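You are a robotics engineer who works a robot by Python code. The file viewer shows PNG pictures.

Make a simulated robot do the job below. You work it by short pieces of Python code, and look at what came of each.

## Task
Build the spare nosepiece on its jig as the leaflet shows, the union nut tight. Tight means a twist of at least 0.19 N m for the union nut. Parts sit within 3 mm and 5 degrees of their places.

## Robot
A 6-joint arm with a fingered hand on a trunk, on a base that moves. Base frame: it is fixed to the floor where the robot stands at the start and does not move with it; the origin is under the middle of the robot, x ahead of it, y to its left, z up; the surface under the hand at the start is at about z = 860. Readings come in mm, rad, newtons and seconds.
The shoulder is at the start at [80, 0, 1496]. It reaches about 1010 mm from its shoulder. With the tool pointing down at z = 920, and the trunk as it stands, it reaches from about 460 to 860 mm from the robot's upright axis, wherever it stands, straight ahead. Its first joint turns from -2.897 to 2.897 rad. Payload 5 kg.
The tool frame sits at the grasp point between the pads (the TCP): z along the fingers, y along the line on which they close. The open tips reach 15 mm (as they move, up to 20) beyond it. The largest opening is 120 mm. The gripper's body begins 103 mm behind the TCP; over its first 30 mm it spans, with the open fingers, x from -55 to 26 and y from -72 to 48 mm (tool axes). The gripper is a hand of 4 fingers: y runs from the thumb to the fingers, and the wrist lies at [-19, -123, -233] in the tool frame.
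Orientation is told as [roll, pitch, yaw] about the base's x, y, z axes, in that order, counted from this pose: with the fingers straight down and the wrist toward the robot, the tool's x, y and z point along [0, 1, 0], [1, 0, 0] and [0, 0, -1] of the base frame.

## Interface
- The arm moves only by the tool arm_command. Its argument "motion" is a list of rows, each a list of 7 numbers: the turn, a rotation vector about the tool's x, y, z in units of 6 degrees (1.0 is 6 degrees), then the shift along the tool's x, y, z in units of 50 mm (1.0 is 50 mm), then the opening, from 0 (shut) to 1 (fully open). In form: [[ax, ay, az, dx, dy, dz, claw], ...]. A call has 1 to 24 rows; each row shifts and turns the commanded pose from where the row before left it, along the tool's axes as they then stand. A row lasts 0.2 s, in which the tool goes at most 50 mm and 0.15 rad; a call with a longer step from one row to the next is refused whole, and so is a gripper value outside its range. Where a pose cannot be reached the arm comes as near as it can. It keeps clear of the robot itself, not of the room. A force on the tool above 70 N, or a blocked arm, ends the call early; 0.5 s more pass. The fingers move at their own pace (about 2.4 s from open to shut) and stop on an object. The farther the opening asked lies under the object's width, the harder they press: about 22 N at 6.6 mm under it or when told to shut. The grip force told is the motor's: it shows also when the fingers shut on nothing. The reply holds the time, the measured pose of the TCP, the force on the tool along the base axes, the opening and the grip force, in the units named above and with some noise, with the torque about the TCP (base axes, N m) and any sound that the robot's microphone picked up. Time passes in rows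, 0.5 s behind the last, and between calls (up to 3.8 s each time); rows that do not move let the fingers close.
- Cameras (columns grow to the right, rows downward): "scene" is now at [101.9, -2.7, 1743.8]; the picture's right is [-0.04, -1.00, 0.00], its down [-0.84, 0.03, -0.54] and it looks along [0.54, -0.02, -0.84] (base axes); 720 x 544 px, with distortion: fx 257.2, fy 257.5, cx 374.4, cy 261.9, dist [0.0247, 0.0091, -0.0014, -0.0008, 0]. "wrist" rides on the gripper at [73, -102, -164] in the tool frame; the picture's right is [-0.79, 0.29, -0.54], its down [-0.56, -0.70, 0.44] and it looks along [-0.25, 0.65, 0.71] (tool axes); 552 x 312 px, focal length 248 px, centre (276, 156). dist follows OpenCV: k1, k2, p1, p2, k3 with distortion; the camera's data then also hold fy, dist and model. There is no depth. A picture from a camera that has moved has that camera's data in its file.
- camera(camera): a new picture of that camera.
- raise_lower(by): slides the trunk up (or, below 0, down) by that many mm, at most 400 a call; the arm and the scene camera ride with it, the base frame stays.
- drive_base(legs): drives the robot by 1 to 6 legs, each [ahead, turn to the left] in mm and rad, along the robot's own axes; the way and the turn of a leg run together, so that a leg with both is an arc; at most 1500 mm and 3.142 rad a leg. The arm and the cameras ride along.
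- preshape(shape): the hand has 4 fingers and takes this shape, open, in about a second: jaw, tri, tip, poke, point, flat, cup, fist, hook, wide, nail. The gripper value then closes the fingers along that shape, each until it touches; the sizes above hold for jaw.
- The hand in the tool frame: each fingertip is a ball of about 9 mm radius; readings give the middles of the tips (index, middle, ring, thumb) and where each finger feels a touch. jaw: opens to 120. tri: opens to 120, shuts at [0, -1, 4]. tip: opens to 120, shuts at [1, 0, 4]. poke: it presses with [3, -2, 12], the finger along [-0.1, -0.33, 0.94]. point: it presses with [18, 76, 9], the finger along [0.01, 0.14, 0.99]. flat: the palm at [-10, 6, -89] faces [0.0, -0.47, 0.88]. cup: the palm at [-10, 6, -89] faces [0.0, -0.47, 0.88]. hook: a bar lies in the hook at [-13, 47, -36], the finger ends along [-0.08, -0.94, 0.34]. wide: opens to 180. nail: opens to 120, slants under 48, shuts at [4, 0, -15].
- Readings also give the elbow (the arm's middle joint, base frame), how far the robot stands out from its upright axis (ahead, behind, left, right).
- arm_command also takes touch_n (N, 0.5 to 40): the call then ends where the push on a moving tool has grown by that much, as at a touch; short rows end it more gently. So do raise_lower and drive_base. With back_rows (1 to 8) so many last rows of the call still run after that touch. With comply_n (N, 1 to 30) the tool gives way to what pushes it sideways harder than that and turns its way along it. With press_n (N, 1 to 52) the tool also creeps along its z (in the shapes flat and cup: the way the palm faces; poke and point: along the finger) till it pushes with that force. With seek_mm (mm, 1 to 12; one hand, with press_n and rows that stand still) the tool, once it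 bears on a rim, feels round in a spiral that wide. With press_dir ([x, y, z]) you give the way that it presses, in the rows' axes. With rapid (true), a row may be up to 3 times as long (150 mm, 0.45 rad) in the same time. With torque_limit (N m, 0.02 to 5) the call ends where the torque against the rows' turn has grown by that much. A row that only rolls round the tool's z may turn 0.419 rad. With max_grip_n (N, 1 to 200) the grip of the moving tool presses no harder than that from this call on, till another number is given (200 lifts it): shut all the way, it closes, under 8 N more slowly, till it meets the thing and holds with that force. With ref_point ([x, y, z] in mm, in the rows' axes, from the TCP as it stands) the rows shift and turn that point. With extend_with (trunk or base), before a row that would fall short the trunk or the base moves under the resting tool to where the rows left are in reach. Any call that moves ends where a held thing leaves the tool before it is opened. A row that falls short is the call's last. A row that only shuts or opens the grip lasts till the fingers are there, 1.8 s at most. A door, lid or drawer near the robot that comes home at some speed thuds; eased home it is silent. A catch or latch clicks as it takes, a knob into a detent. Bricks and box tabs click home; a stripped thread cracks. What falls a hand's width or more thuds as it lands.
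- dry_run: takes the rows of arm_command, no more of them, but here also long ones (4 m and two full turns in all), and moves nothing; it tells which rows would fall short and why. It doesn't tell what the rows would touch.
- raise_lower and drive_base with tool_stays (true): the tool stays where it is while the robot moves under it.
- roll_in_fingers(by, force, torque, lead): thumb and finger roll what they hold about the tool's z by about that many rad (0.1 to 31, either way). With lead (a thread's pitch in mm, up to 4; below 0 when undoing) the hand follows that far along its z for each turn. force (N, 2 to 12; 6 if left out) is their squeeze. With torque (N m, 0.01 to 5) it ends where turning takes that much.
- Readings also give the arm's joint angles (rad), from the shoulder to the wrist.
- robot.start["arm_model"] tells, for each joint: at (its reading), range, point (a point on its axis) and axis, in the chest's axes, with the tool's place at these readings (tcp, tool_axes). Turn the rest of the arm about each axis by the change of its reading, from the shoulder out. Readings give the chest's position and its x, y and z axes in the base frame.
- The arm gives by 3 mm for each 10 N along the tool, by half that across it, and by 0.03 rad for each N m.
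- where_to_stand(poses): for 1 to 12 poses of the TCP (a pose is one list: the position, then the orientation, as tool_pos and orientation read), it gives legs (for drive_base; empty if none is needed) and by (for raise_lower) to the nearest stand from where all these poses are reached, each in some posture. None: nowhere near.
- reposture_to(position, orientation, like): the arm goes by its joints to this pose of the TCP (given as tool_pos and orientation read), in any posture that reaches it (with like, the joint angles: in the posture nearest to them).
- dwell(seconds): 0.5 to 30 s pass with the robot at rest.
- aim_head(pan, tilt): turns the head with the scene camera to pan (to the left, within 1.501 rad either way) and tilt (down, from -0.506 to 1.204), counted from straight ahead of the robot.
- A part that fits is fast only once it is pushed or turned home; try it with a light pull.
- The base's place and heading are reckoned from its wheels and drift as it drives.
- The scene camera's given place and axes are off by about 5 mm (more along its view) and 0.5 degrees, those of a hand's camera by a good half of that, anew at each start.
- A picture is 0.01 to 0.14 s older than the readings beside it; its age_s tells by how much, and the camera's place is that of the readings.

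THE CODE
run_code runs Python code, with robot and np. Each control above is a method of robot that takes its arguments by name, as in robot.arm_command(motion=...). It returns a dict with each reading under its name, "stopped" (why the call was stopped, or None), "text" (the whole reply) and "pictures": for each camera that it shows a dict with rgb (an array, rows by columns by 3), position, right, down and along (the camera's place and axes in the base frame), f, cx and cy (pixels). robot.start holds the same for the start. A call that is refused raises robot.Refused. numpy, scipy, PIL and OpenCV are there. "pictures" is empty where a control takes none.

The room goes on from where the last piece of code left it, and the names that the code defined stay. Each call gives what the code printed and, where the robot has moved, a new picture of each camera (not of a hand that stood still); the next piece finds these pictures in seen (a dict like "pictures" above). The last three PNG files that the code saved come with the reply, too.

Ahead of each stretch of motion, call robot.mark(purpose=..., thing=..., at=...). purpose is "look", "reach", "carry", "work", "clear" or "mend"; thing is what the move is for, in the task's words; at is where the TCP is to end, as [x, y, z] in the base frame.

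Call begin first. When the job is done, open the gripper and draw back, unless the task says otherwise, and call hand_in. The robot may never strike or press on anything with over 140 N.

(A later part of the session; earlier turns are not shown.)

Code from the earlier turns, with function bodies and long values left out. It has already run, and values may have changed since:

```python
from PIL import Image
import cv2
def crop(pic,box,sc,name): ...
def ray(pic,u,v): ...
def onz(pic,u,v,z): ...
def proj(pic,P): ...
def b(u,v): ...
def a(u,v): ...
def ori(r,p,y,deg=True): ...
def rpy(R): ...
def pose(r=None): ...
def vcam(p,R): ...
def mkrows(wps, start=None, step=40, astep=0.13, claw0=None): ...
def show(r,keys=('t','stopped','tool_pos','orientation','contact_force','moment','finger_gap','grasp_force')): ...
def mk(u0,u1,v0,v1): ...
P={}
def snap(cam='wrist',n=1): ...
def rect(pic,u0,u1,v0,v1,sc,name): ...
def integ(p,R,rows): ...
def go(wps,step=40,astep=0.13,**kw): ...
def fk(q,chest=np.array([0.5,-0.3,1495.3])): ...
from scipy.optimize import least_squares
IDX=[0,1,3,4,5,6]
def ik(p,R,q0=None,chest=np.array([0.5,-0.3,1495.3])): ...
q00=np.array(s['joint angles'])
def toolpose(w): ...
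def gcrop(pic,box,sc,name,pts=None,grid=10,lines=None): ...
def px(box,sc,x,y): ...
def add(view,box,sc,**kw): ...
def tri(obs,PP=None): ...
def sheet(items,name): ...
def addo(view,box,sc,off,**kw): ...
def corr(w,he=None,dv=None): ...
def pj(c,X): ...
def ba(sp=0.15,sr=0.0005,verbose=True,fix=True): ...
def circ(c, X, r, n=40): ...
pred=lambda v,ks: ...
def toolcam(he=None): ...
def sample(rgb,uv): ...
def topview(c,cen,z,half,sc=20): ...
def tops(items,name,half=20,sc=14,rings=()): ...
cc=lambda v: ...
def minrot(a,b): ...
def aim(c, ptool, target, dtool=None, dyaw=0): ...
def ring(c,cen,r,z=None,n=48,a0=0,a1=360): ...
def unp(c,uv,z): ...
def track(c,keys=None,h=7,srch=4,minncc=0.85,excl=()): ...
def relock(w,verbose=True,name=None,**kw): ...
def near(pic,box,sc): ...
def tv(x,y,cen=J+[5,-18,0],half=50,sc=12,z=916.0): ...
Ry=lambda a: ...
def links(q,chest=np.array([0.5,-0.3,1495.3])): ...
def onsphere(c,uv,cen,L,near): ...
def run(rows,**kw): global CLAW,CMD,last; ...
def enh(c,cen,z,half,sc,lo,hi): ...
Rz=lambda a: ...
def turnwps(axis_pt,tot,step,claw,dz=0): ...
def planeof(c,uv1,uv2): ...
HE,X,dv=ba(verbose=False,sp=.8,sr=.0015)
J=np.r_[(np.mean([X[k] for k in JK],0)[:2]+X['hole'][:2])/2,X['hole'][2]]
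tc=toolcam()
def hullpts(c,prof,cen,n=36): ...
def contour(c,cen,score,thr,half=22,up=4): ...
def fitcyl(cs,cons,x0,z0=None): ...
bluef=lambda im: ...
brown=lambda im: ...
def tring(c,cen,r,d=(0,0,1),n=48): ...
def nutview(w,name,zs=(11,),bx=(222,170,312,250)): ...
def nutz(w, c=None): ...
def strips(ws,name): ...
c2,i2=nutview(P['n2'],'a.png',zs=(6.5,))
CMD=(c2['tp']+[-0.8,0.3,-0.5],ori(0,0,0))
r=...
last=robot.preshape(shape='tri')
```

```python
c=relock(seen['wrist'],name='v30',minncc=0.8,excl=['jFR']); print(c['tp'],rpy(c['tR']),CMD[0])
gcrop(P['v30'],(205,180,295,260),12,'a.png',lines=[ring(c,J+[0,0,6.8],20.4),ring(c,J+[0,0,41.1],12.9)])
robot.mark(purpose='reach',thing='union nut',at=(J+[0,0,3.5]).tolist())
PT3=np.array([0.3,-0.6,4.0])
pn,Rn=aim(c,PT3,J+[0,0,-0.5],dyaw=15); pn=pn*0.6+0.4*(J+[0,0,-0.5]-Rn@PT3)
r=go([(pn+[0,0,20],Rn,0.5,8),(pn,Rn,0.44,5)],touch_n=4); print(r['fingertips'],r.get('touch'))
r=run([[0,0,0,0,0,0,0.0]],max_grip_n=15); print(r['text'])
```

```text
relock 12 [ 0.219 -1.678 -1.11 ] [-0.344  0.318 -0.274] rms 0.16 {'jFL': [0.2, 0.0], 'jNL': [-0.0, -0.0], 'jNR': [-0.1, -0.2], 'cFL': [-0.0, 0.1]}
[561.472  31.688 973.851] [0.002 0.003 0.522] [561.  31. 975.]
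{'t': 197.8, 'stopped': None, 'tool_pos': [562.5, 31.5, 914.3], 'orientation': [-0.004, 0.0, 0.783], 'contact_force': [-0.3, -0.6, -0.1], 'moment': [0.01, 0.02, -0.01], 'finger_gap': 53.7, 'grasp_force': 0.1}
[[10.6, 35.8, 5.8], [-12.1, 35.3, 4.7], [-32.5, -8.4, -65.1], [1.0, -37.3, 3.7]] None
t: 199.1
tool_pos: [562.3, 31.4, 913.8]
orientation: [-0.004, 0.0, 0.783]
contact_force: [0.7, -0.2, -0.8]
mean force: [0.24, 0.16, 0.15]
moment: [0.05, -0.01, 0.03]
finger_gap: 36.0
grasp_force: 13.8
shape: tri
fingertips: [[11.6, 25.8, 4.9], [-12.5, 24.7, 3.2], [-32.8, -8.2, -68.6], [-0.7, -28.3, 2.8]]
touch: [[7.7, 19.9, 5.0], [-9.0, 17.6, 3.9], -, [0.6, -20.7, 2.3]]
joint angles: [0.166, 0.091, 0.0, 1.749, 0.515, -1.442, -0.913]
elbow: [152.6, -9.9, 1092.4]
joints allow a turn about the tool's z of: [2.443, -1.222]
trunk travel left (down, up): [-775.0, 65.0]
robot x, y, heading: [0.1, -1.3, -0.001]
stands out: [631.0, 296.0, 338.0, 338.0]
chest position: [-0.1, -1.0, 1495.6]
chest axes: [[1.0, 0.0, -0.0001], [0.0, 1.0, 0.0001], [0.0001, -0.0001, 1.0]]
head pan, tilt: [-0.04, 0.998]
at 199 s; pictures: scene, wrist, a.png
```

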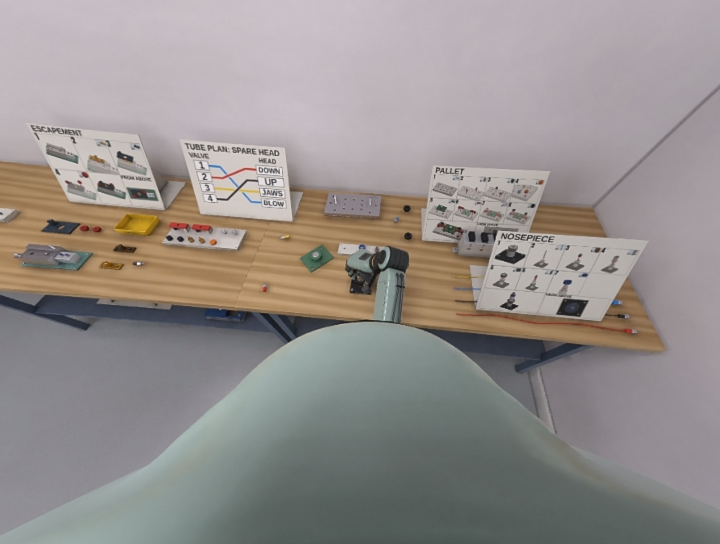

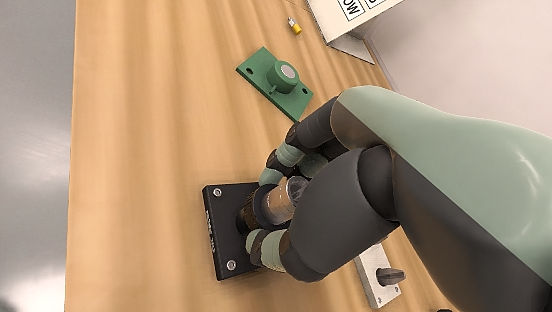

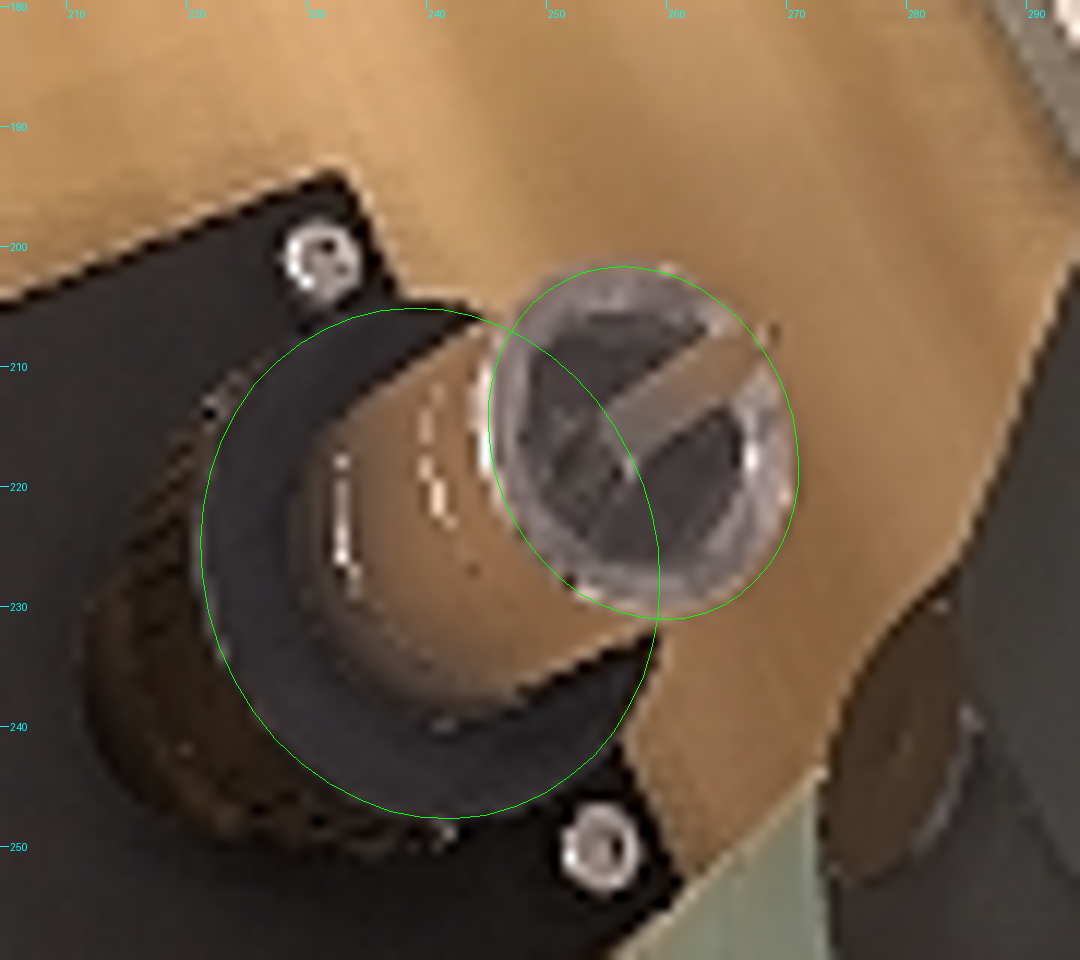

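```python
robot.mark(purpose='work',thing='union nut',at=CMD[0].tolist())
def twist(tot,step,**kw):
    axp=CMD[0]+CMD[1]@np.array([0,-0.6,0]); 
    r=run(mkrows(turnwps(axp,tot,step,0.0,dz=tot/360*1.5),start=CMD),**kw); print(r['text'].split('joint angles')[0]); print(np.degrees(rpy(CMD[1])),np.degrees(r['orientation'][2]),r['text'].split('tilt')[-1]); return r
r=twist(-60,2.5,torque_limit=0.26)
```

```text
stopped in row 14: the torque grew by the amount asked; the commanded pose is now the measured one
t: 205.0
tool_pos: [562.5, 32.4, 912.7]
orientation: [0.002, 0.002, 0.252]
contact_force: [-1.4, 0.0, 0.4]
moment: [-0.04, 0.02, 0.19]
finger_gap: 32.8
grasp_force: 15.3
shape: tri
fingertips: [[12.1, 23.3, 4.4], [-12.5, 24.7, 3.2], [-33.2, -6.0, -77.9], [-0.9, -28.5, 2.8]]
touch: [[8.3, 17.5, 4.9], [-9.2, 18.9, 4.4], -, [0.0, -19.5, 3.5]]

[ 0.   0.  14.5] 14.438536437296746 : [-0.04, 0.998]
stopped in row 14: the torque grew by the amount asked; the commanded pose is now the measured one
at 205 s; pictures: scene, wrist
```

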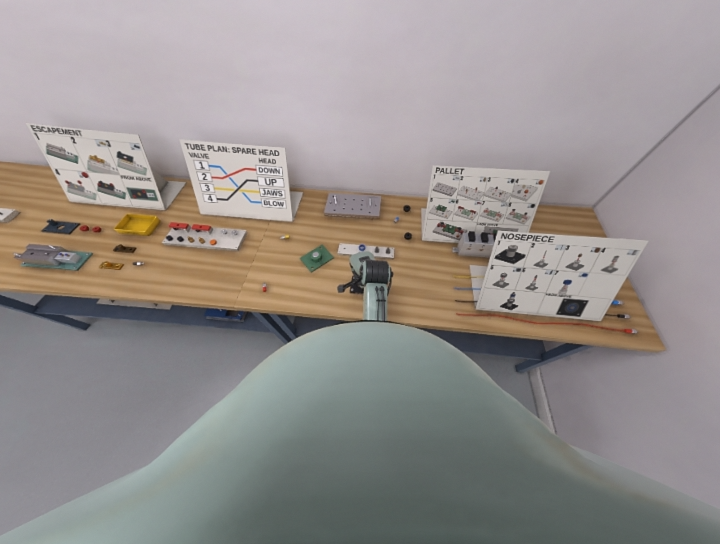

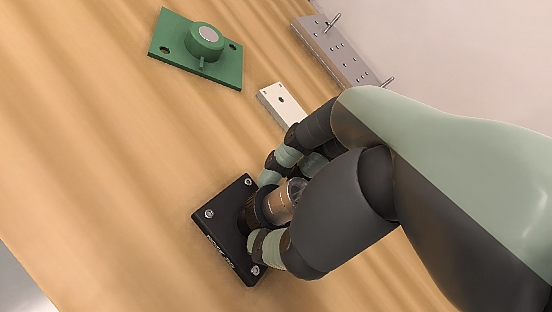

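```python
CMD=(CMD[0],ori(0,0,14.44))
r=twist(-12,1.0,torque_limit=0.13)
ms=[r['moment'][2]]
for i in range(2):
    last=robot.dwell(seconds=0.5); ms.append(last['moment'][2])
print(ms,last['fingertips'])
```

```text
stopped in row 9: the torque grew by the amount asked; the commanded pose is now the measured one
t: 208.5
tool_pos: [562.4, 32.3, 912.6]
orientation: [0.001, -0.001, 0.133]
contact_force: [-0.1, 0.8, 0.5]
moment: [0.0, -0.05, 0.34]
finger_gap: 33.6
grasp_force: 15.0
shape: tri
fingertips: [[10.6, 23.8, 4.8], [-12.5, 24.7, 3.2], [-33.2, -6.0, -77.9], [2.3, -28.3, 2.6]]
touch: [[7.5, 19.6, 5.2], [-10.0, 19.2, 4.0], -, [2.4, -20.1, 3.7]]

[0.   0.   7.64] 7.62033867523995 : [-0.04, 0.998]
stopped in row 9: the torque grew by the amount asked; the commanded pose is now the measured one
[0.34, 0.29, 0.29] [[10.6, 23.8, 4.8], [-12.5, 24.7, 3.2], [-33.2, -6.0, -77.9], [0.8, -28.6, 3.0]]
at 209 s; pictures: scene, wrist
```

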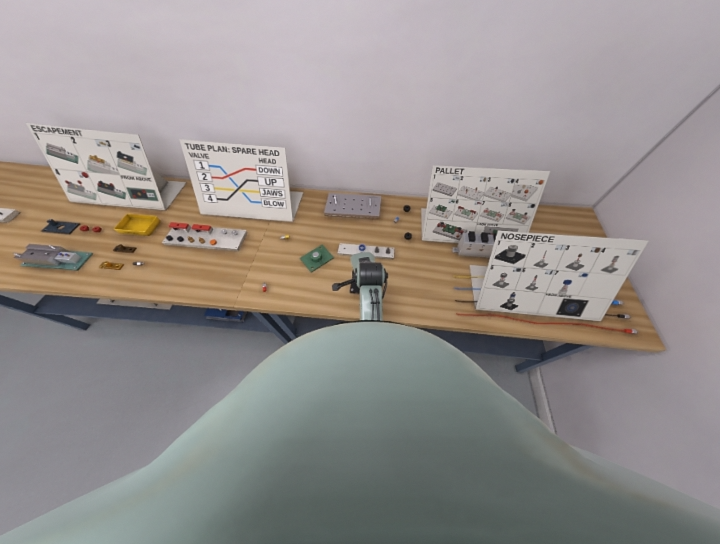

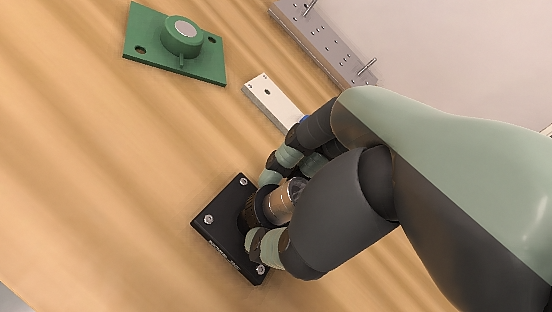

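```python
print(sheet([('v21',(322,252,398,305),10),('v5',(338,268,420,312),10)],'a.png'))
print(sheet([('v20',(243,85,303,125),13),('v19',(233,125,286,165),13)],'b.png'))
P['n3']=seen['wrist']
print(sheet([('v13',(245,150,280,178),20),('v17',(272,238,310,270),20)],'c.png'))
print(X['j1tip'],X['j2tip'],X['rcFL'],X['rcFR'],X['rcNL'],X['rcNR'])
```

```text
[0, 760]
[0, 780]
[0, 700]
[715.868 -33.142 900.448] [710.296 -78.052 900.662] [759.44  121.734 871.365] [ 729.848 -106.905  871.347] [710.004 127.879 871.346] [ 680.331 -100.357  871.382]
at 209 s; pictures: a.png, b.png, c.png
```

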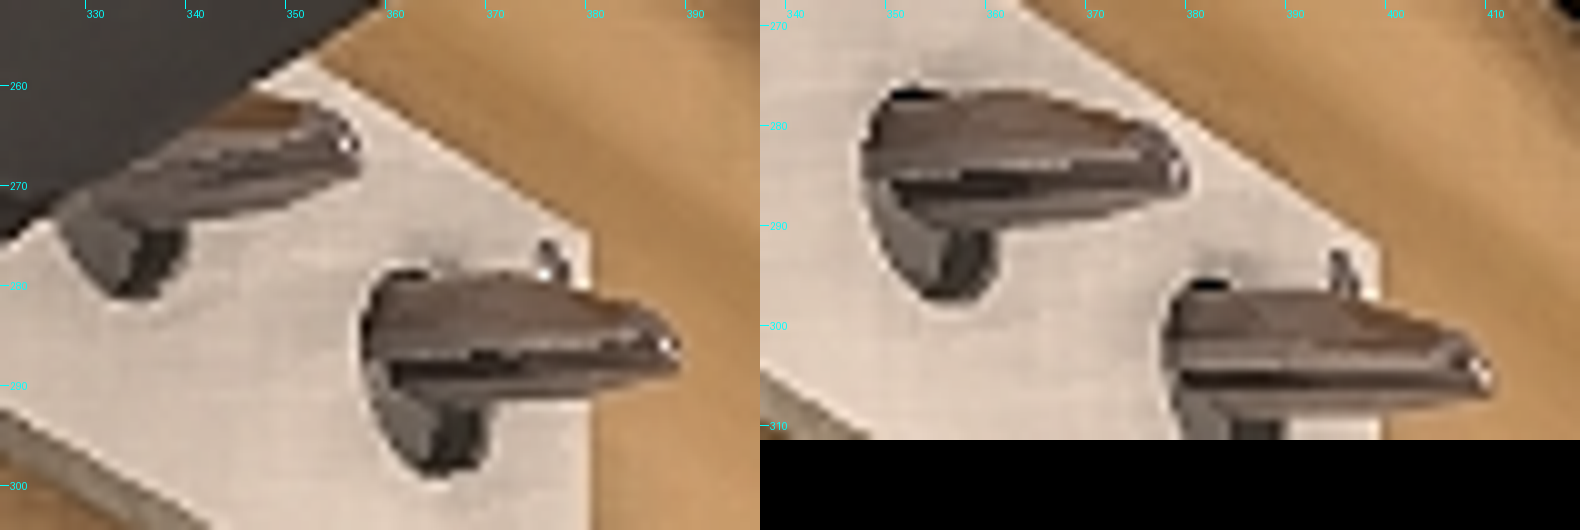

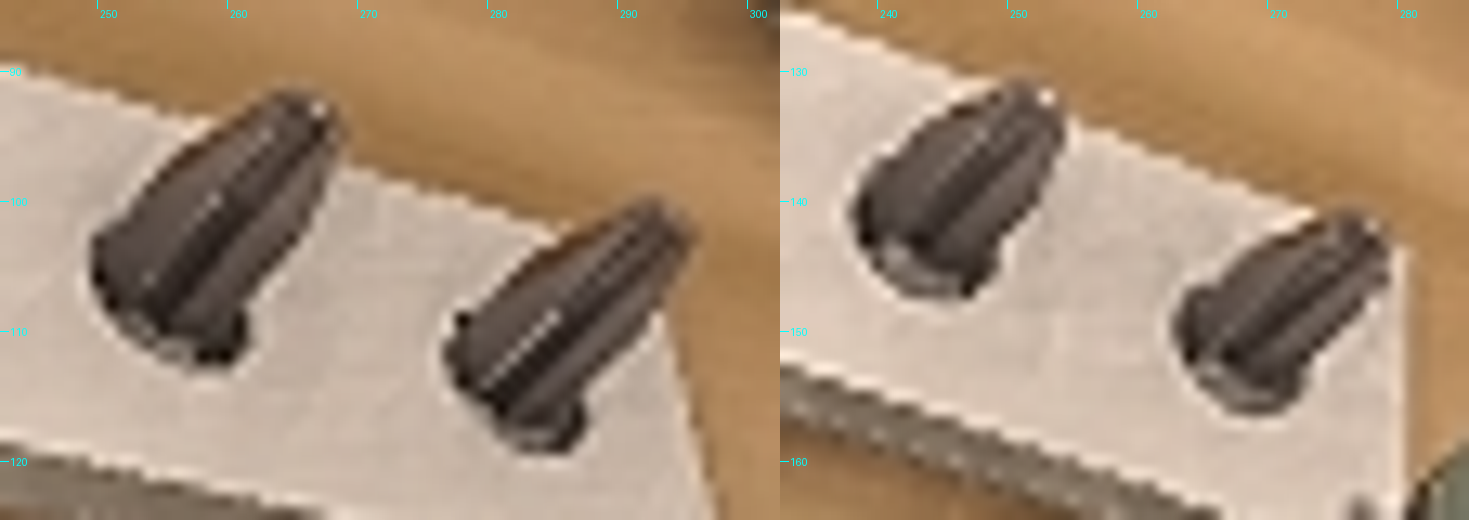

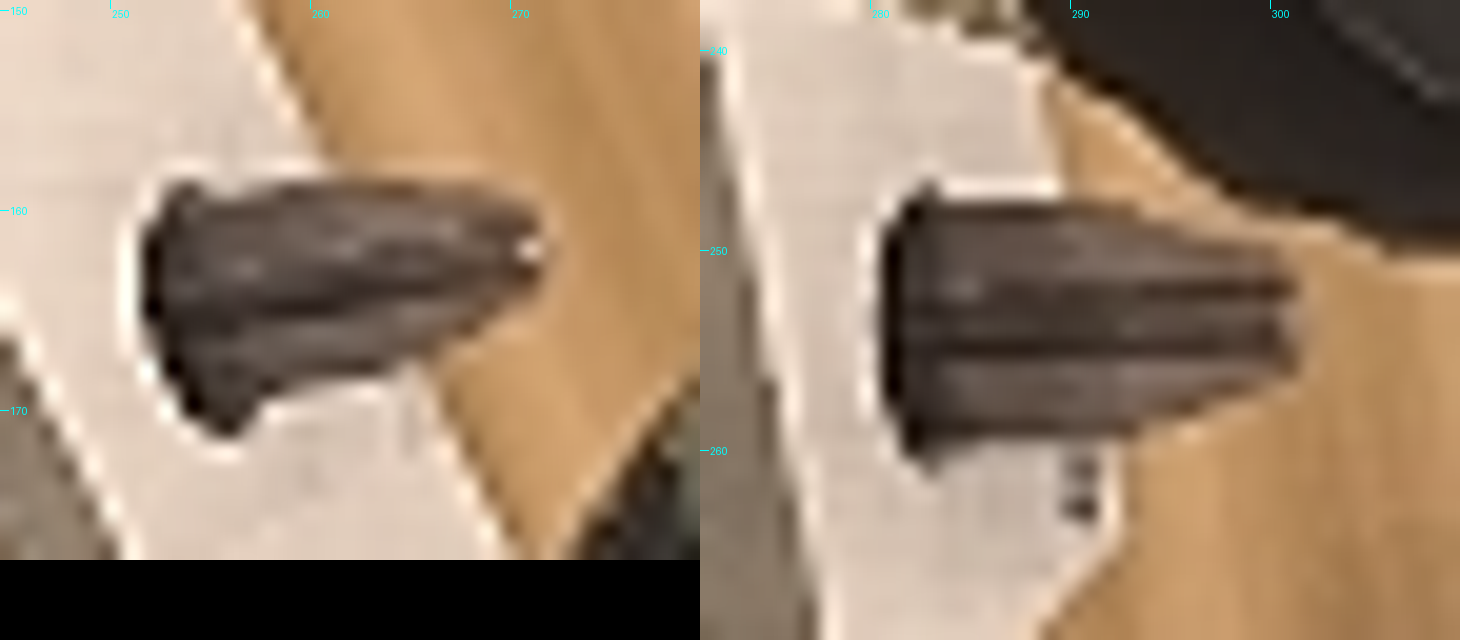

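```python
ZR=871.35
def jawpts(x,y,phi,R,zc,zt,Rt,z0,n=13,gap=0.0):
    # phi: heading of the round back
    t=np.radians(phi)+np.linspace(-np.pi/2,np.pi/2,n)
    return np.concatenate([np.stack([x+r*np.cos(t),y+r*np.sin(t),np.full(n,z)],1) for r,z in((R,z0),(R,zc),(Rt,zt))])
def hull(c,pts): return cv2.convexHull(pj(c,pts).astype(np.float32))[:,0]
def sdist(H,pts):
    A=H.astype(float);B=np.roll(A,-1,0);E=B-A; L=(E**2).sum(1)+1e-12
    D=pts[:,None]-A[None]; t=((D*E).sum(2)/L).clip(0,1); d=np.linalg.norm(D-t[...,None]*E,axis=2).min(1)
    cr=E[:,0]*D[...,1]-E[:,1]*D[...,0]; ins=(cr>=0).all(1)|(cr<=0).all(1)
    return np.where(ins,-d,d)
def blob(c,cen,half,thr=0.72,up=4,step=3):
    u,v=pj(c,cen)[0]; g=np.arange(-half*up,half*up+1)/up; A,B=np.meshgrid(g,g)
    im=sample(c['rgb'],np.stack([u+A,v+B],-1))[...,0]
    bg=np.percentile(im,65); m=(im<bg*thr).astype(np.uint8)
    n,lab=cv2.connectedComponents(m); k=np.bincount(lab[half*up-8:half*up+9,half*up-8:half*up+9].ravel())[1:].argmax()+1
    cs,_=cv2.findContours((lab==k).astype(np.uint8),cv2.RETR_EXTERNAL,cv2.CHAIN_APPROX_NONE)
    con=cs[0][:,0]; return con[::step]/up-half+[u,v]
JV={1:['w1','v1','v5','v4','v9','v13','v14','v19','v20','v26'],2:['w1','v1','v21','v17','v19','v20','v3']}
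cv5=relock(P['v5'],name='v5',verbose=False)
data=[]
S=Image.new('RGB',(1600,1000)); i=0
for j,cen in((1,np.array([713,-33,884.])),(2,np.array([708,-78,884.]))):
    for v in JV[j]:
        c_=cc(v); hf=int(np.ptp(pj(c_,np.array([cen-[0,0,22],cen+[0,0,22]])),axis=0).max()/2+10)
        con=blob(c_,cen,hf); data.append((j,v,c_,con))
        u,vv=pj(c_,cen)[0].astype(int); S.paste(gcrop(P[v],(u-22,vv-22,u+22,vv+22),6,None,pts=con[::2],grid=0),(266*(i%6),266*(i//6))); i+=1
S.save('a.png')
```

```text
at 209 s; pictures: a.png
```

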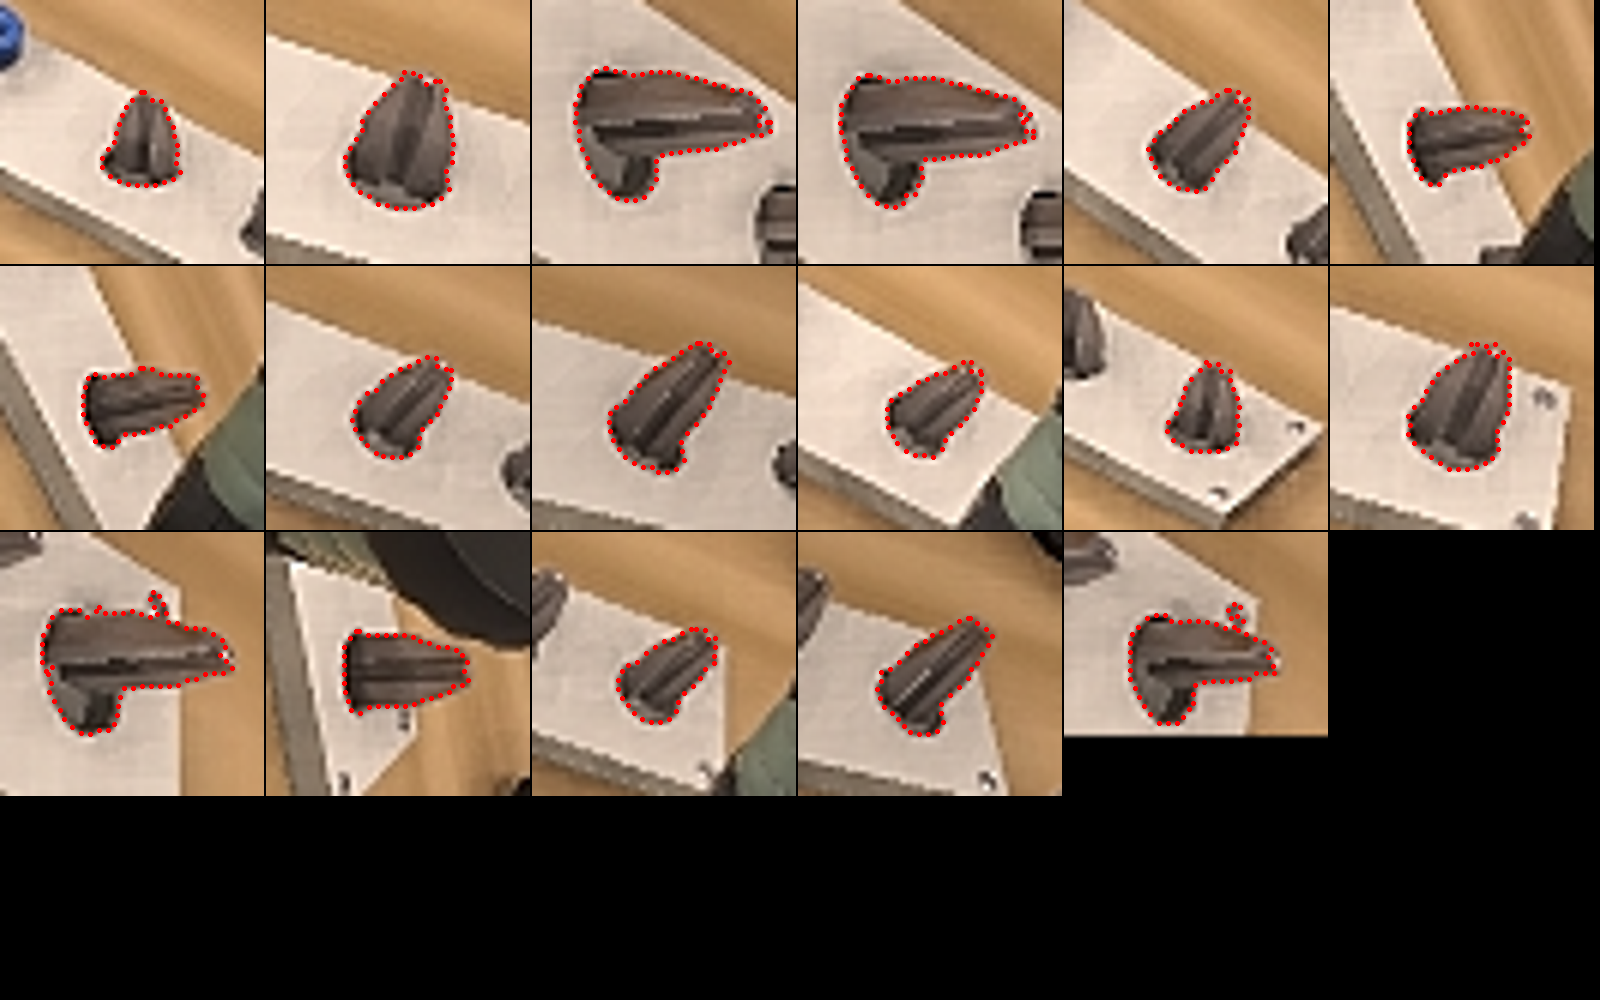

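```python
def jf(x,ret=False):
    R,zc,zt,Rt,Rp=x[:5]; res=[]; Ls=[]
    for i,(j,v,c_,con) in enumerate(data):
        q=x[5+5*(j-1):10+5*(j-1)]; sh=x[15+2*i:17+2*i]
        H=hull(c_,jawpts(q[0],q[1],q[2],R,zc,zt,Rt,ZR))+sh; E=ring(c_,[q[3],q[4],ZR],Rp,n=25)[:-1]+sh
        res.append(np.minimum(sdist(H,con),sdist(E,con))); Ls.append((H,E))
    if ret: return Ls
    return np.concatenate(res+[x[15:]*2.0])
x0=np.r_[8.7,885,900.5,4.3,10, 713.5,-33,-7,713,-33, 708,-78,-7,707.5,-78, np.zeros(2*len(data))]
o=least_squares(jf,x0,loss='cauchy',f_scale=.4,jac=lambda x:np.stack([(jf(x+e*.03)-jf(x-e*.03))/.06 for e in np.eye(len(x))],1),max_nfev=30)
print(o.x[:15],np.median(abs(o.fun)),np.sqrt(np.diag(np.linalg.inv(o.jac.T@o.jac)))[:15]*.3)
JX=o.x.copy(); S=Image.new('RGB',(1600,800))
for i,((j,v,c_,con),(H,E)) in enumerate(zip(data,jf(JX,True))):
    u,vv=con.mean(0).astype(int); S.paste(gcrop(P[v],(u-22,vv-22,u+22,vv+22),6,None,lines=[np.vstack([H,H[:1]]),np.vstack([E,E[:1]])],grid=0),(266*(i%6),266*(i//6)))
S.save('a.png')
d=(X['jFL']-X['jFR'])+(X['jNL']-X['jNR']); JY=np.degrees(np.arctan2(d[1],d[0]))-90; print('jig yaw',JY)
```

```text
[  8.569 883.663 898.45    4.358   9.979 714.462 -34.221  -5.8   714.199 -33.938 708.634 -78.996  -4.45  708.541 -78.894] 0.14544570214668678 [0.048 0.235 0.135 0.079 0.03  0.117 0.12  0.655 0.108 0.117 0.118 0.15  0.718 0.112 0.145]
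jig yaw -7.186405749051104
at 209 s; pictures: a.png
```

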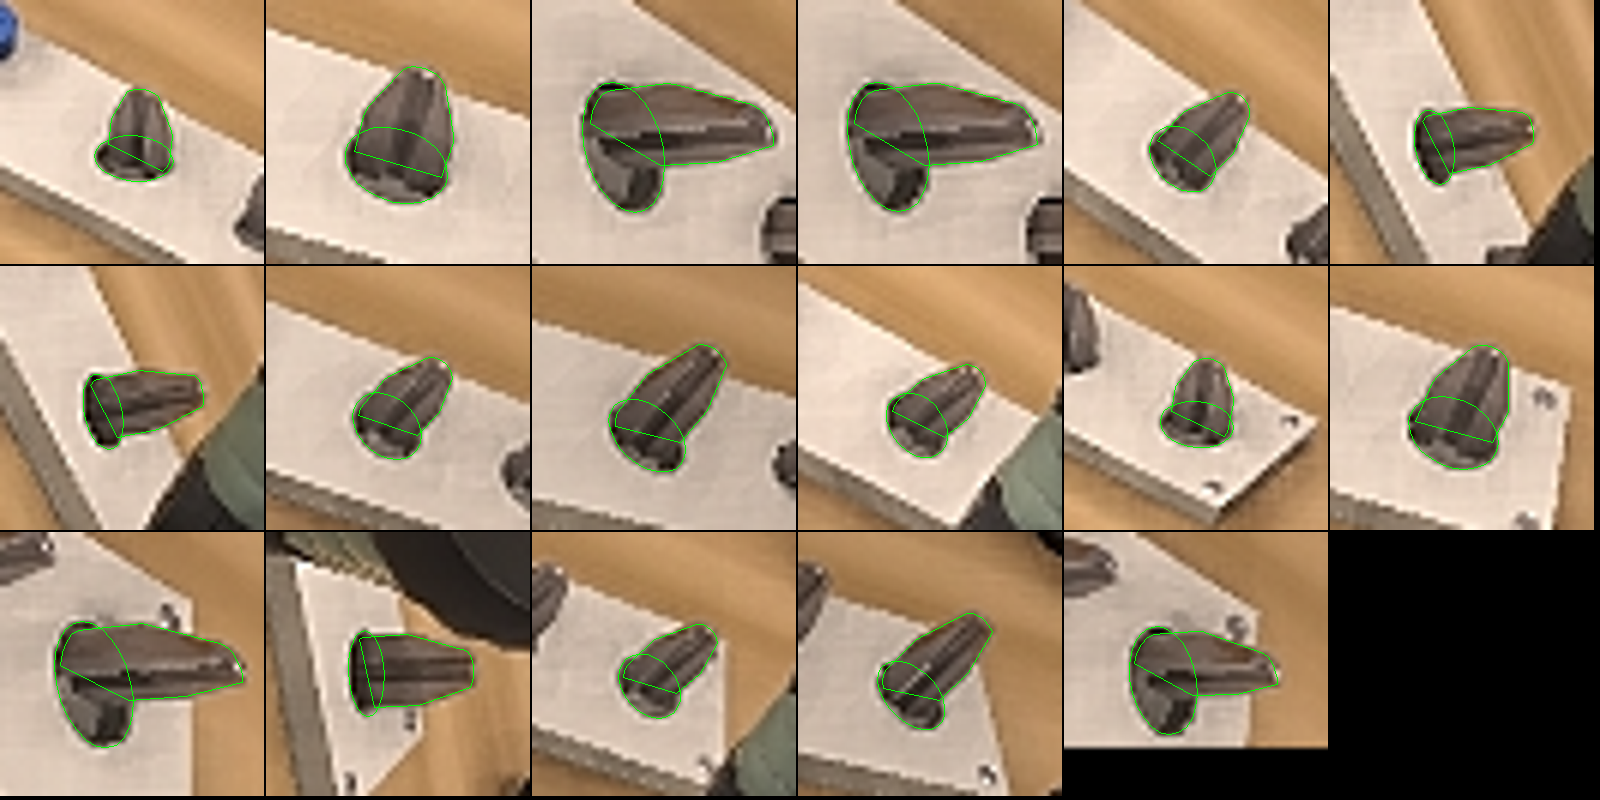

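```python
def onx(uv,x0):
    o,d=ray(tc,*uv); return o+d*(x0-o[0])/d[0]
gcrop(P['v21'],(235,120,345,290),7,'a.png')
for n,uv in dict(itip=(276.8,185.5),idip=(287,174),ipip=(299,157),ttip=(258,241),tband=(264,246),tj=(289,247),tj2=(305,255)).items(): print(n,onx(uv,0.5))
for dz in(0,50,80,110):
    ch=np.array([0.5,-0.3,1495.3-dz])
    for nm,p,yaws in(('j2',(709,-79,887),(30,60,85)),('j1',(714,-34,887),(-30,-60,-96)),('jigtop',(561,31,1000),(-7,)),('mid',(640,-30,1000),(20,45)),('mid2',(640,0,1000),(-30,-55))):
        q=q00
        for yw in yaws: q,e=ik(np.array(p,float),ori(0,0,yw),q,ch)
        print(dz,nm,q[IDX].round(2),round(e,1))
c_=cc('v5'); print(pj(c_,np.array([[714.2,-33.9,ZR-d] for d in(0,4,6,8)])))
gcrop(P['v5'],(340,270,385,302),28,'b.png',lines=[ring(c_,[714.2,-33.9,ZR],10),ring(c_,[714.2,-33.9,ZR-6],9.1)])
```

```text
itip [ 0.5   25.231  4.52 ]
idip [ 0.5   32.141 -8.289]
ipip [  0.5    45.28  -20.785]
ttip [  0.5   -28.245   3.247]
tband [  0.5   -34.727  -9.474]
tj [  0.5   -41.844 -42.23 ]
tj2 [  0.5   -49.517 -59.469]
0 j2 [ 0.31  0.96  0.21  0.64 -1.35 -1.99] 12.1
0 j1 [-0.14  0.76  0.6  -0.62 -1.55  1.89] 0.0
0 jigtop [-0.08  0.02  2.1  -0.12 -1.48  0.17] 0.0
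0 mid [ 0.26  0.36  1.64  0.55 -1.63 -0.91] 0.0
0 mid2 [-0.19  0.31  1.72 -0.59 -1.7   0.97] 0.0
50 j2 [ 0.31  0.9   0.49  0.63 -1.55 -1.86] 0.0
50 j1 [-0.14  0.71  0.86 -0.63 -1.71  1.77] 0.0
50 jigtop [-0.08  0.08  2.19 -0.12 -1.64  0.15] 0.0
50 mid [ 0.26  0.4   1.73  0.56 -1.74 -0.84] 0.0
50 mid2 [-0.19  0.35  1.8  -0.6  -1.81  0.9 ] 0.0
80 j2 [ 0.31  0.85  0.67  0.63 -1.66 -1.78] 0.0
80 j1 [-0.14  0.7   0.96 -0.64 -1.79  1.72] 0.0
80 jigtop [-0.08  0.13  2.24 -0.12 -1.73  0.14] 0.0
80 mid [ 0.26  0.44  1.77  0.57 -1.8  -0.8 ] 0.0
80 mid2 [-0.19  0.39  1.85 -0.61 -1.87  0.85] 0.0
110 j2 [ 0.31  0.83  0.79  0.64 -1.75 -1.72] 0.0
110 j1 [-0.14  0.7   1.04 -0.65 -1.86  1.66] 0.0
110 jigtop [-0.08  0.19  2.28 -0.12 -1.83  0.13] 0.0
110 mid [ 0.26  0.47  1.81  0.58 -1.87 -0.76] 0.0
110 mid2 [-0.19  0.43  1.88 -0.63 -1.94  0.8 ] 0.0
[[354.86  286.939]
 [351.937 287.182]
 [350.5   287.302]
 [349.078 287.42 ]]
at 209 s; pictures: a.png, b.png
```

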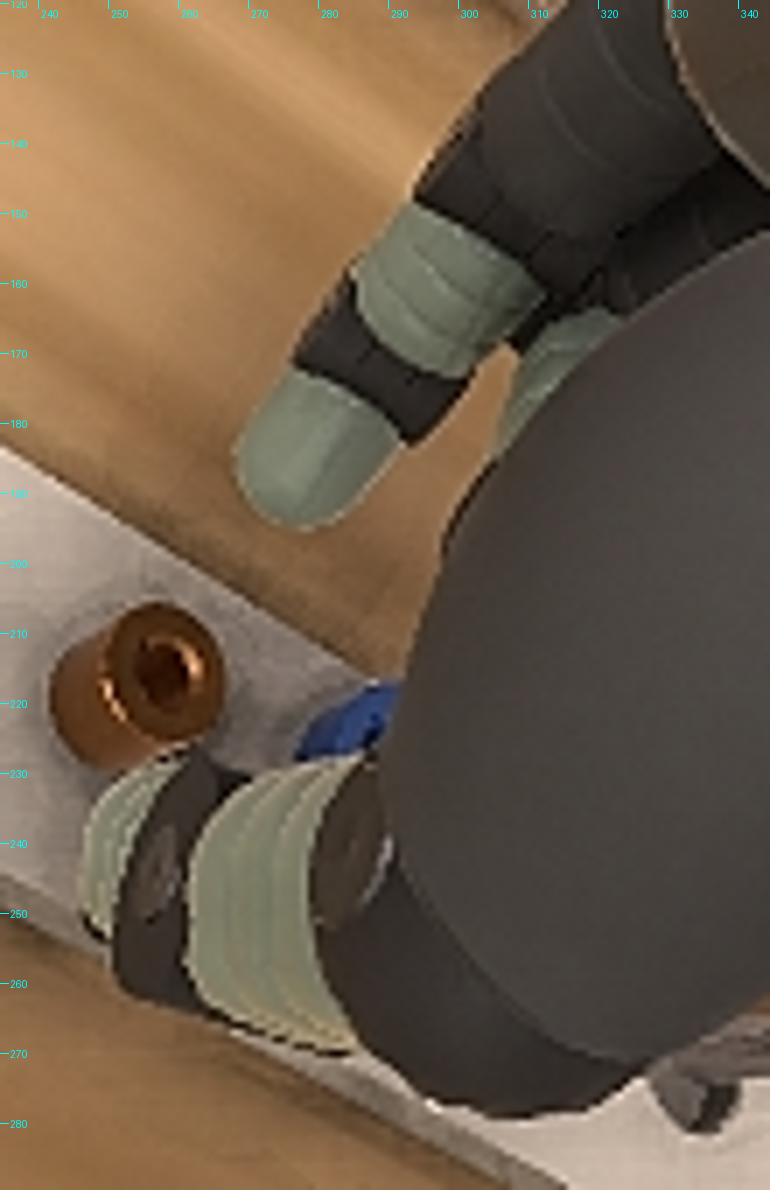

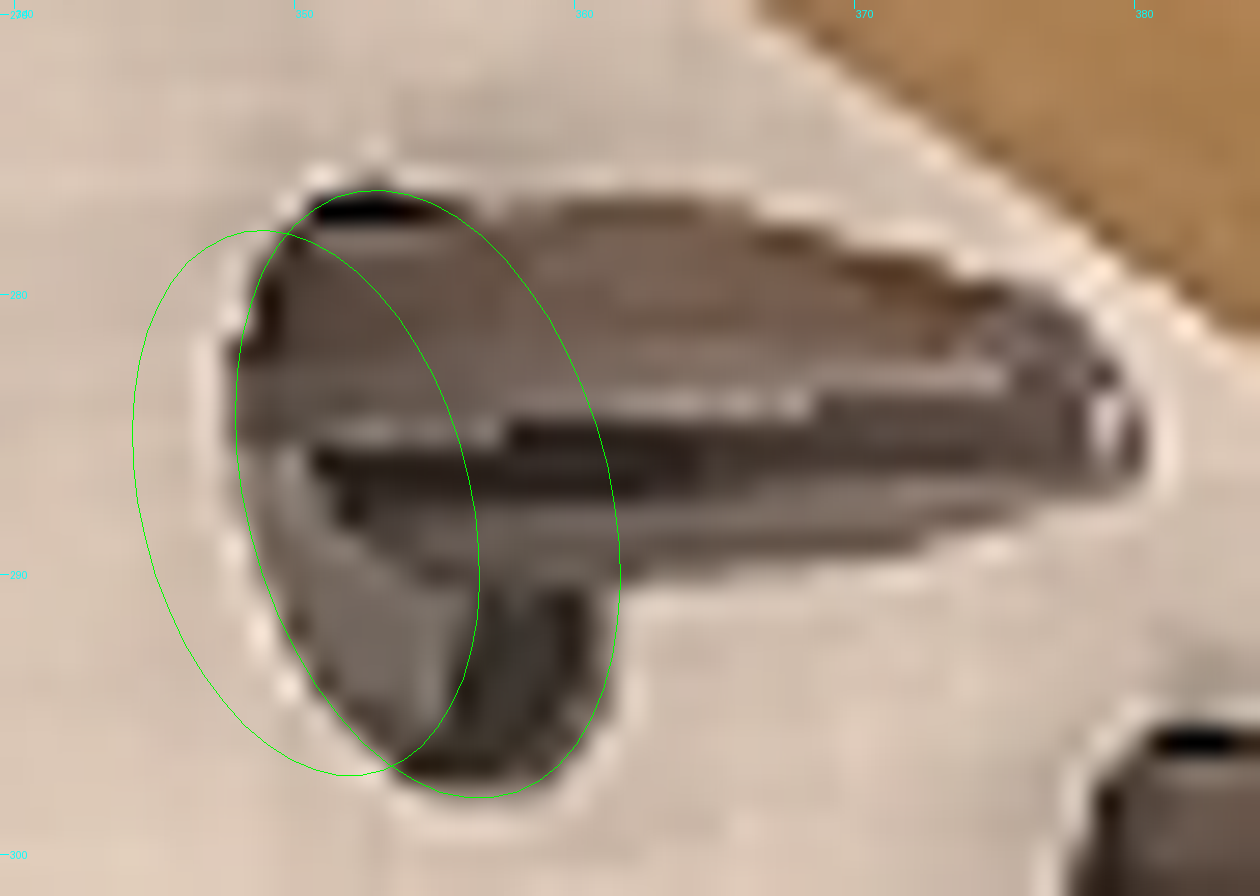

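```python
c=relock(P['n3'],minncc=0.8,excl=['jFR']); print(c['tp'],CMD[0])
CMD=(CMD[0],ori(0,0,7.6))
robot.mark(purpose='clear',thing='union nut',at=[562,31,990])
r=go([(CMD[0],None,0.36),(CMD[0],None,0.46),(CMD[0]+[0,0,30],ori(0,0,9),0.55,15),(np.array([563,30,990.]),ori(0,0,16),0.7,22)])
P['t6']=snap()
JA2=np.array([708.6,-78.95,ZR]); JA1=np.array([714.4,-34.1,ZR])
Rj=ori(0,0,84)
robot.mark(purpose='reach',thing='jaw',at=[707,-79,887])
last=robot.preshape(shape='tip'); CLAW=1.0
wps=[((640,-25,992),ori(0,0,50),0.25,20),((706.5,-79,980),Rj,0.2,20)]
rows=mkrows(wps,start=CMD,astep=0.11,claw0=0.3); print(robot.dry_run(motion=rows)['text'])
r=run(rows); show(r)
r=robot.raise_lower(by=-60); last=r; show(r); CMD=(CMD[0]-[0,0,60],CMD[1]); print(r['fingertips'])
```

```text
relock 22 [-0.258 -0.094 -0.465] [-0.193 -0.464  0.484] rms 0.2 {'jFL': [0.1, 0.0], 'jNL': [0.0, 0.1], 'cFL': [-0.6, -0.0], 'g3': [0.6, -0.1]}
[561.233  33.22  913.762] [561.469  30.829 915.187]
{'t': 212.6, 'stopped': None, 'tool_pos': [562.3, 30.8, 986.6], 'orientation': [-0.003, 0.0, 0.263], 'contact_force': [-0.1, 0.2, -0.2], 'moment': [0.02, -0.01, 0.01], 'finger_gap': 82.8, 'grasp_force': 0.0}
every row is in reach
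fingertips at the last pose, as now bent (base frame): [[713.0, -12.0, 975.0], [716.0, -86.0, 1030.0], [737.0, -91.0, 1043.0], [697.0, -149.0, 976.0]]
{'t': 216.6, 'stopped': None, 'tool_pos': [706.8, -80.7, 977.6], 'orientation': [-0.003, -0.008, 1.455], 'contact_force': [-0.8, -0.5, 0.8], 'moment': [0.01, 0.05, 0.01], 'finger_gap': 21.4, 'grasp_force': 0.1}
{'t': 217.9, 'stopped': None, 'tool_pos': [707.9, -81.0, 916.9], 'orientation': [-0.004, -0.005, 1.454], 'contact_force': [-0.1, 0.2, -0.8], 'moment': [0.0, 0.01, 0.0], 'finger_gap': 21.3, 'grasp_force': 0.1}
[[1.4, 21.3, 4.6], [-10.9, -4.4, -54.9], [-33.1, -7.8, -64.8], [0.3, -22.3, 4.6]]
at 218 s; pictures: scene, wrist
```

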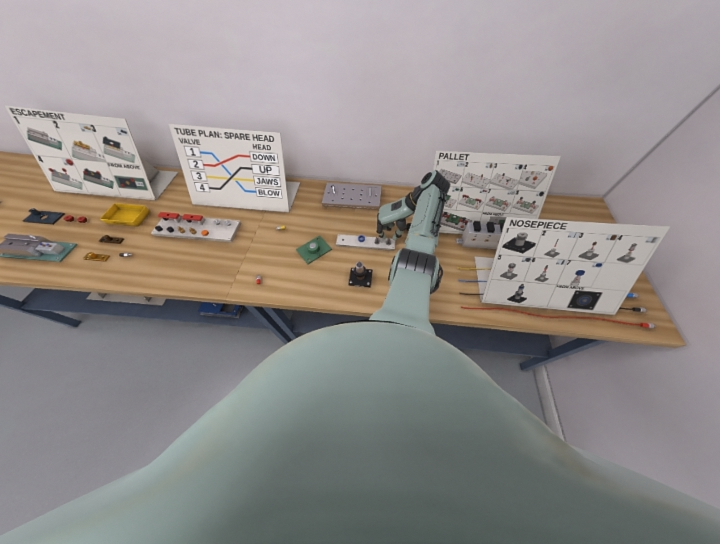

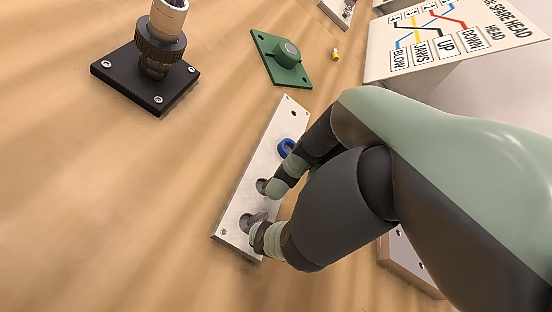

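```python
c1=relock(P['t6'],name='t6',minncc=0.8,excl=['jFR'])
gcrop(P['t6'],(195,185,285,265),12,'b.png',lines=[ring(c1,J+[0,0,6.6],20.4),ring(c1,J+[0,0,41.1],12.9),ring(c1,J+[0,0,41.1],10.2),ring(c1,J+[0,0,33],9.1),pj(c1,np.array([J+[0,0,33],J+[0,0,60]]))])
c=relock(seen['wrist'],name='v31',minncc=0.75); P['v31']=seen['wrist']; print(c['tp'],rpy(c['tR']),CMD[0])
def jawlines(c,x,y,phi,z0=ZR,zb=None):
    H=hull(c,jawpts(x,y,phi,JX[0],JX[1]-ZR+z0,JX[2]-ZR+z0,JX[3],z0 if zb is None else zb)); return [np.vstack([H,H[:1]])]
gcrop(P['v31'],(220,150,320,250),12,'a.png',lines=jawlines(c,*JA2[:2],-6)+jawlines(c,*JA1[:2],-6)+[ring(c,JA2,10),ring(c,JA1,10)])
```

```text
relock 22 [ 0.121 -1.035  0.863] [-0.222 -0.135 -1.202] rms 0.16 {'jFL': [0.2, -0.1], 'jNL': [-0.0, 0.1], 'jNR': [-0.1, -0.1], 'cFL': [0.0, -0.1]}
relock 13 [ 1.828 -0.312  0.169] [-0.033  0.093  0.862] rms 0.91 {'jFR': [0.1, 0.1], 'jNR': [0.2, 0.0], 'cFL': [-0.7, -0.8], 'g1': [-0.1, 0.6], 'g2': [-0.4, -1.3], 'g3': [-1.4, -3.6], 'g4': [-0.2, -1.3], 'gh2': [0.3, 0.7]}
[705.973 -79.491 917.707] [-0.003 -0.005  1.456] [706.5 -79.  920. ]
at 218 s; pictures: b.png, a.png
```

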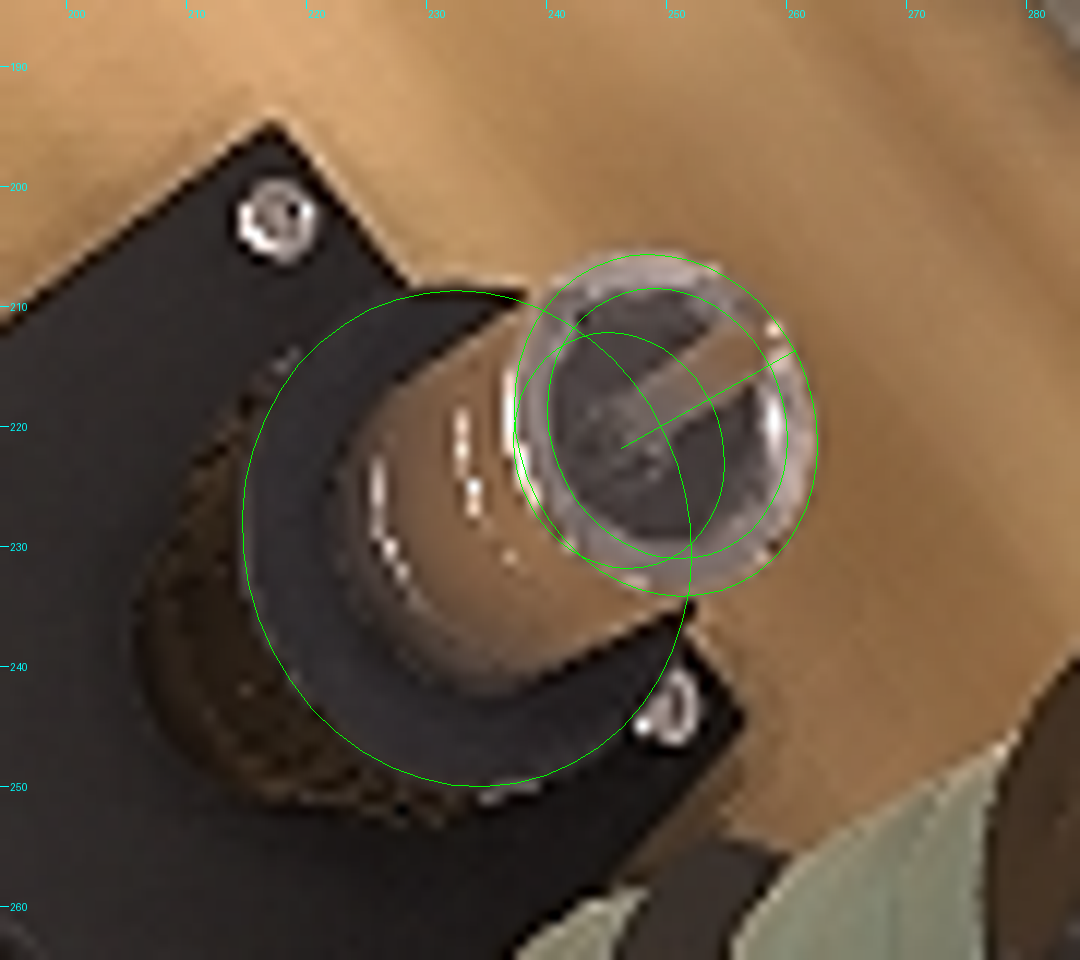

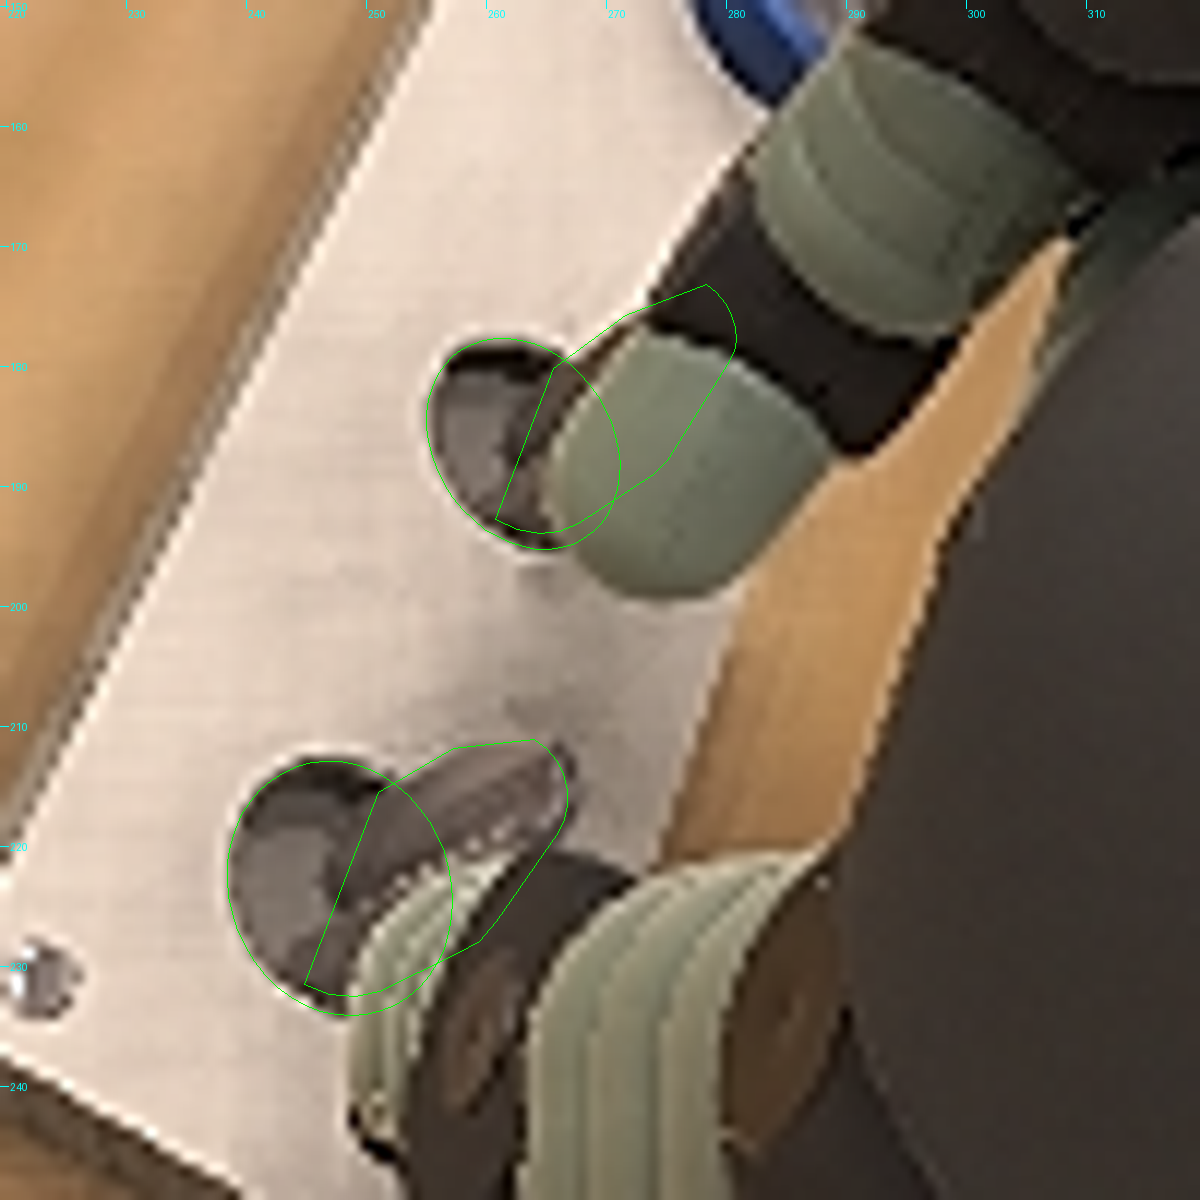

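```python
w=snap('wrist',4); c=relock(w,excl=['jFR'],minncc=0.8)
print(c['tp'],rpy(c['tR']))
L=jawlines(c,JA2[0],JA2[1],-6)+jawlines(c,JA1[0],JA1[1],-6)
Image.fromarray(w['rgb']).resize((1104,624),Image.BICUBIC).save('a.png')
u=pj(c,np.array([JA2]))[0]; print(u)
gcrop(w,(int(u[0]-60),int(u[1]-70),int(u[0]+60),int(u[1]+30)),8,'b.png',lines=L)
s=snap('scene',2); Image.fromarray(s['rgb']).resize((1440,1088),Image.BICUBIC).save('c.png')
```

```text
relock 12 [ 1.776 -0.357  0.222] [-0.08   0.021  0.72 ] rms 0.96 {'jNR': [0.2, 0.1], 'cFL': [-0.8, -0.8], 'g1': [-0.0, 0.7], 'g2': [-0.4, -1.3], 'g3': [-1.4, -3.6], 'g4': [-0.2, -1.2], 'gh2': [0.4, 0.9]}
[705.921 -79.536 917.76 ] [-0.003 -0.005  1.456]
[248.057 223.317]
at 218 s; pictures: a.png, b.png, c.png
```

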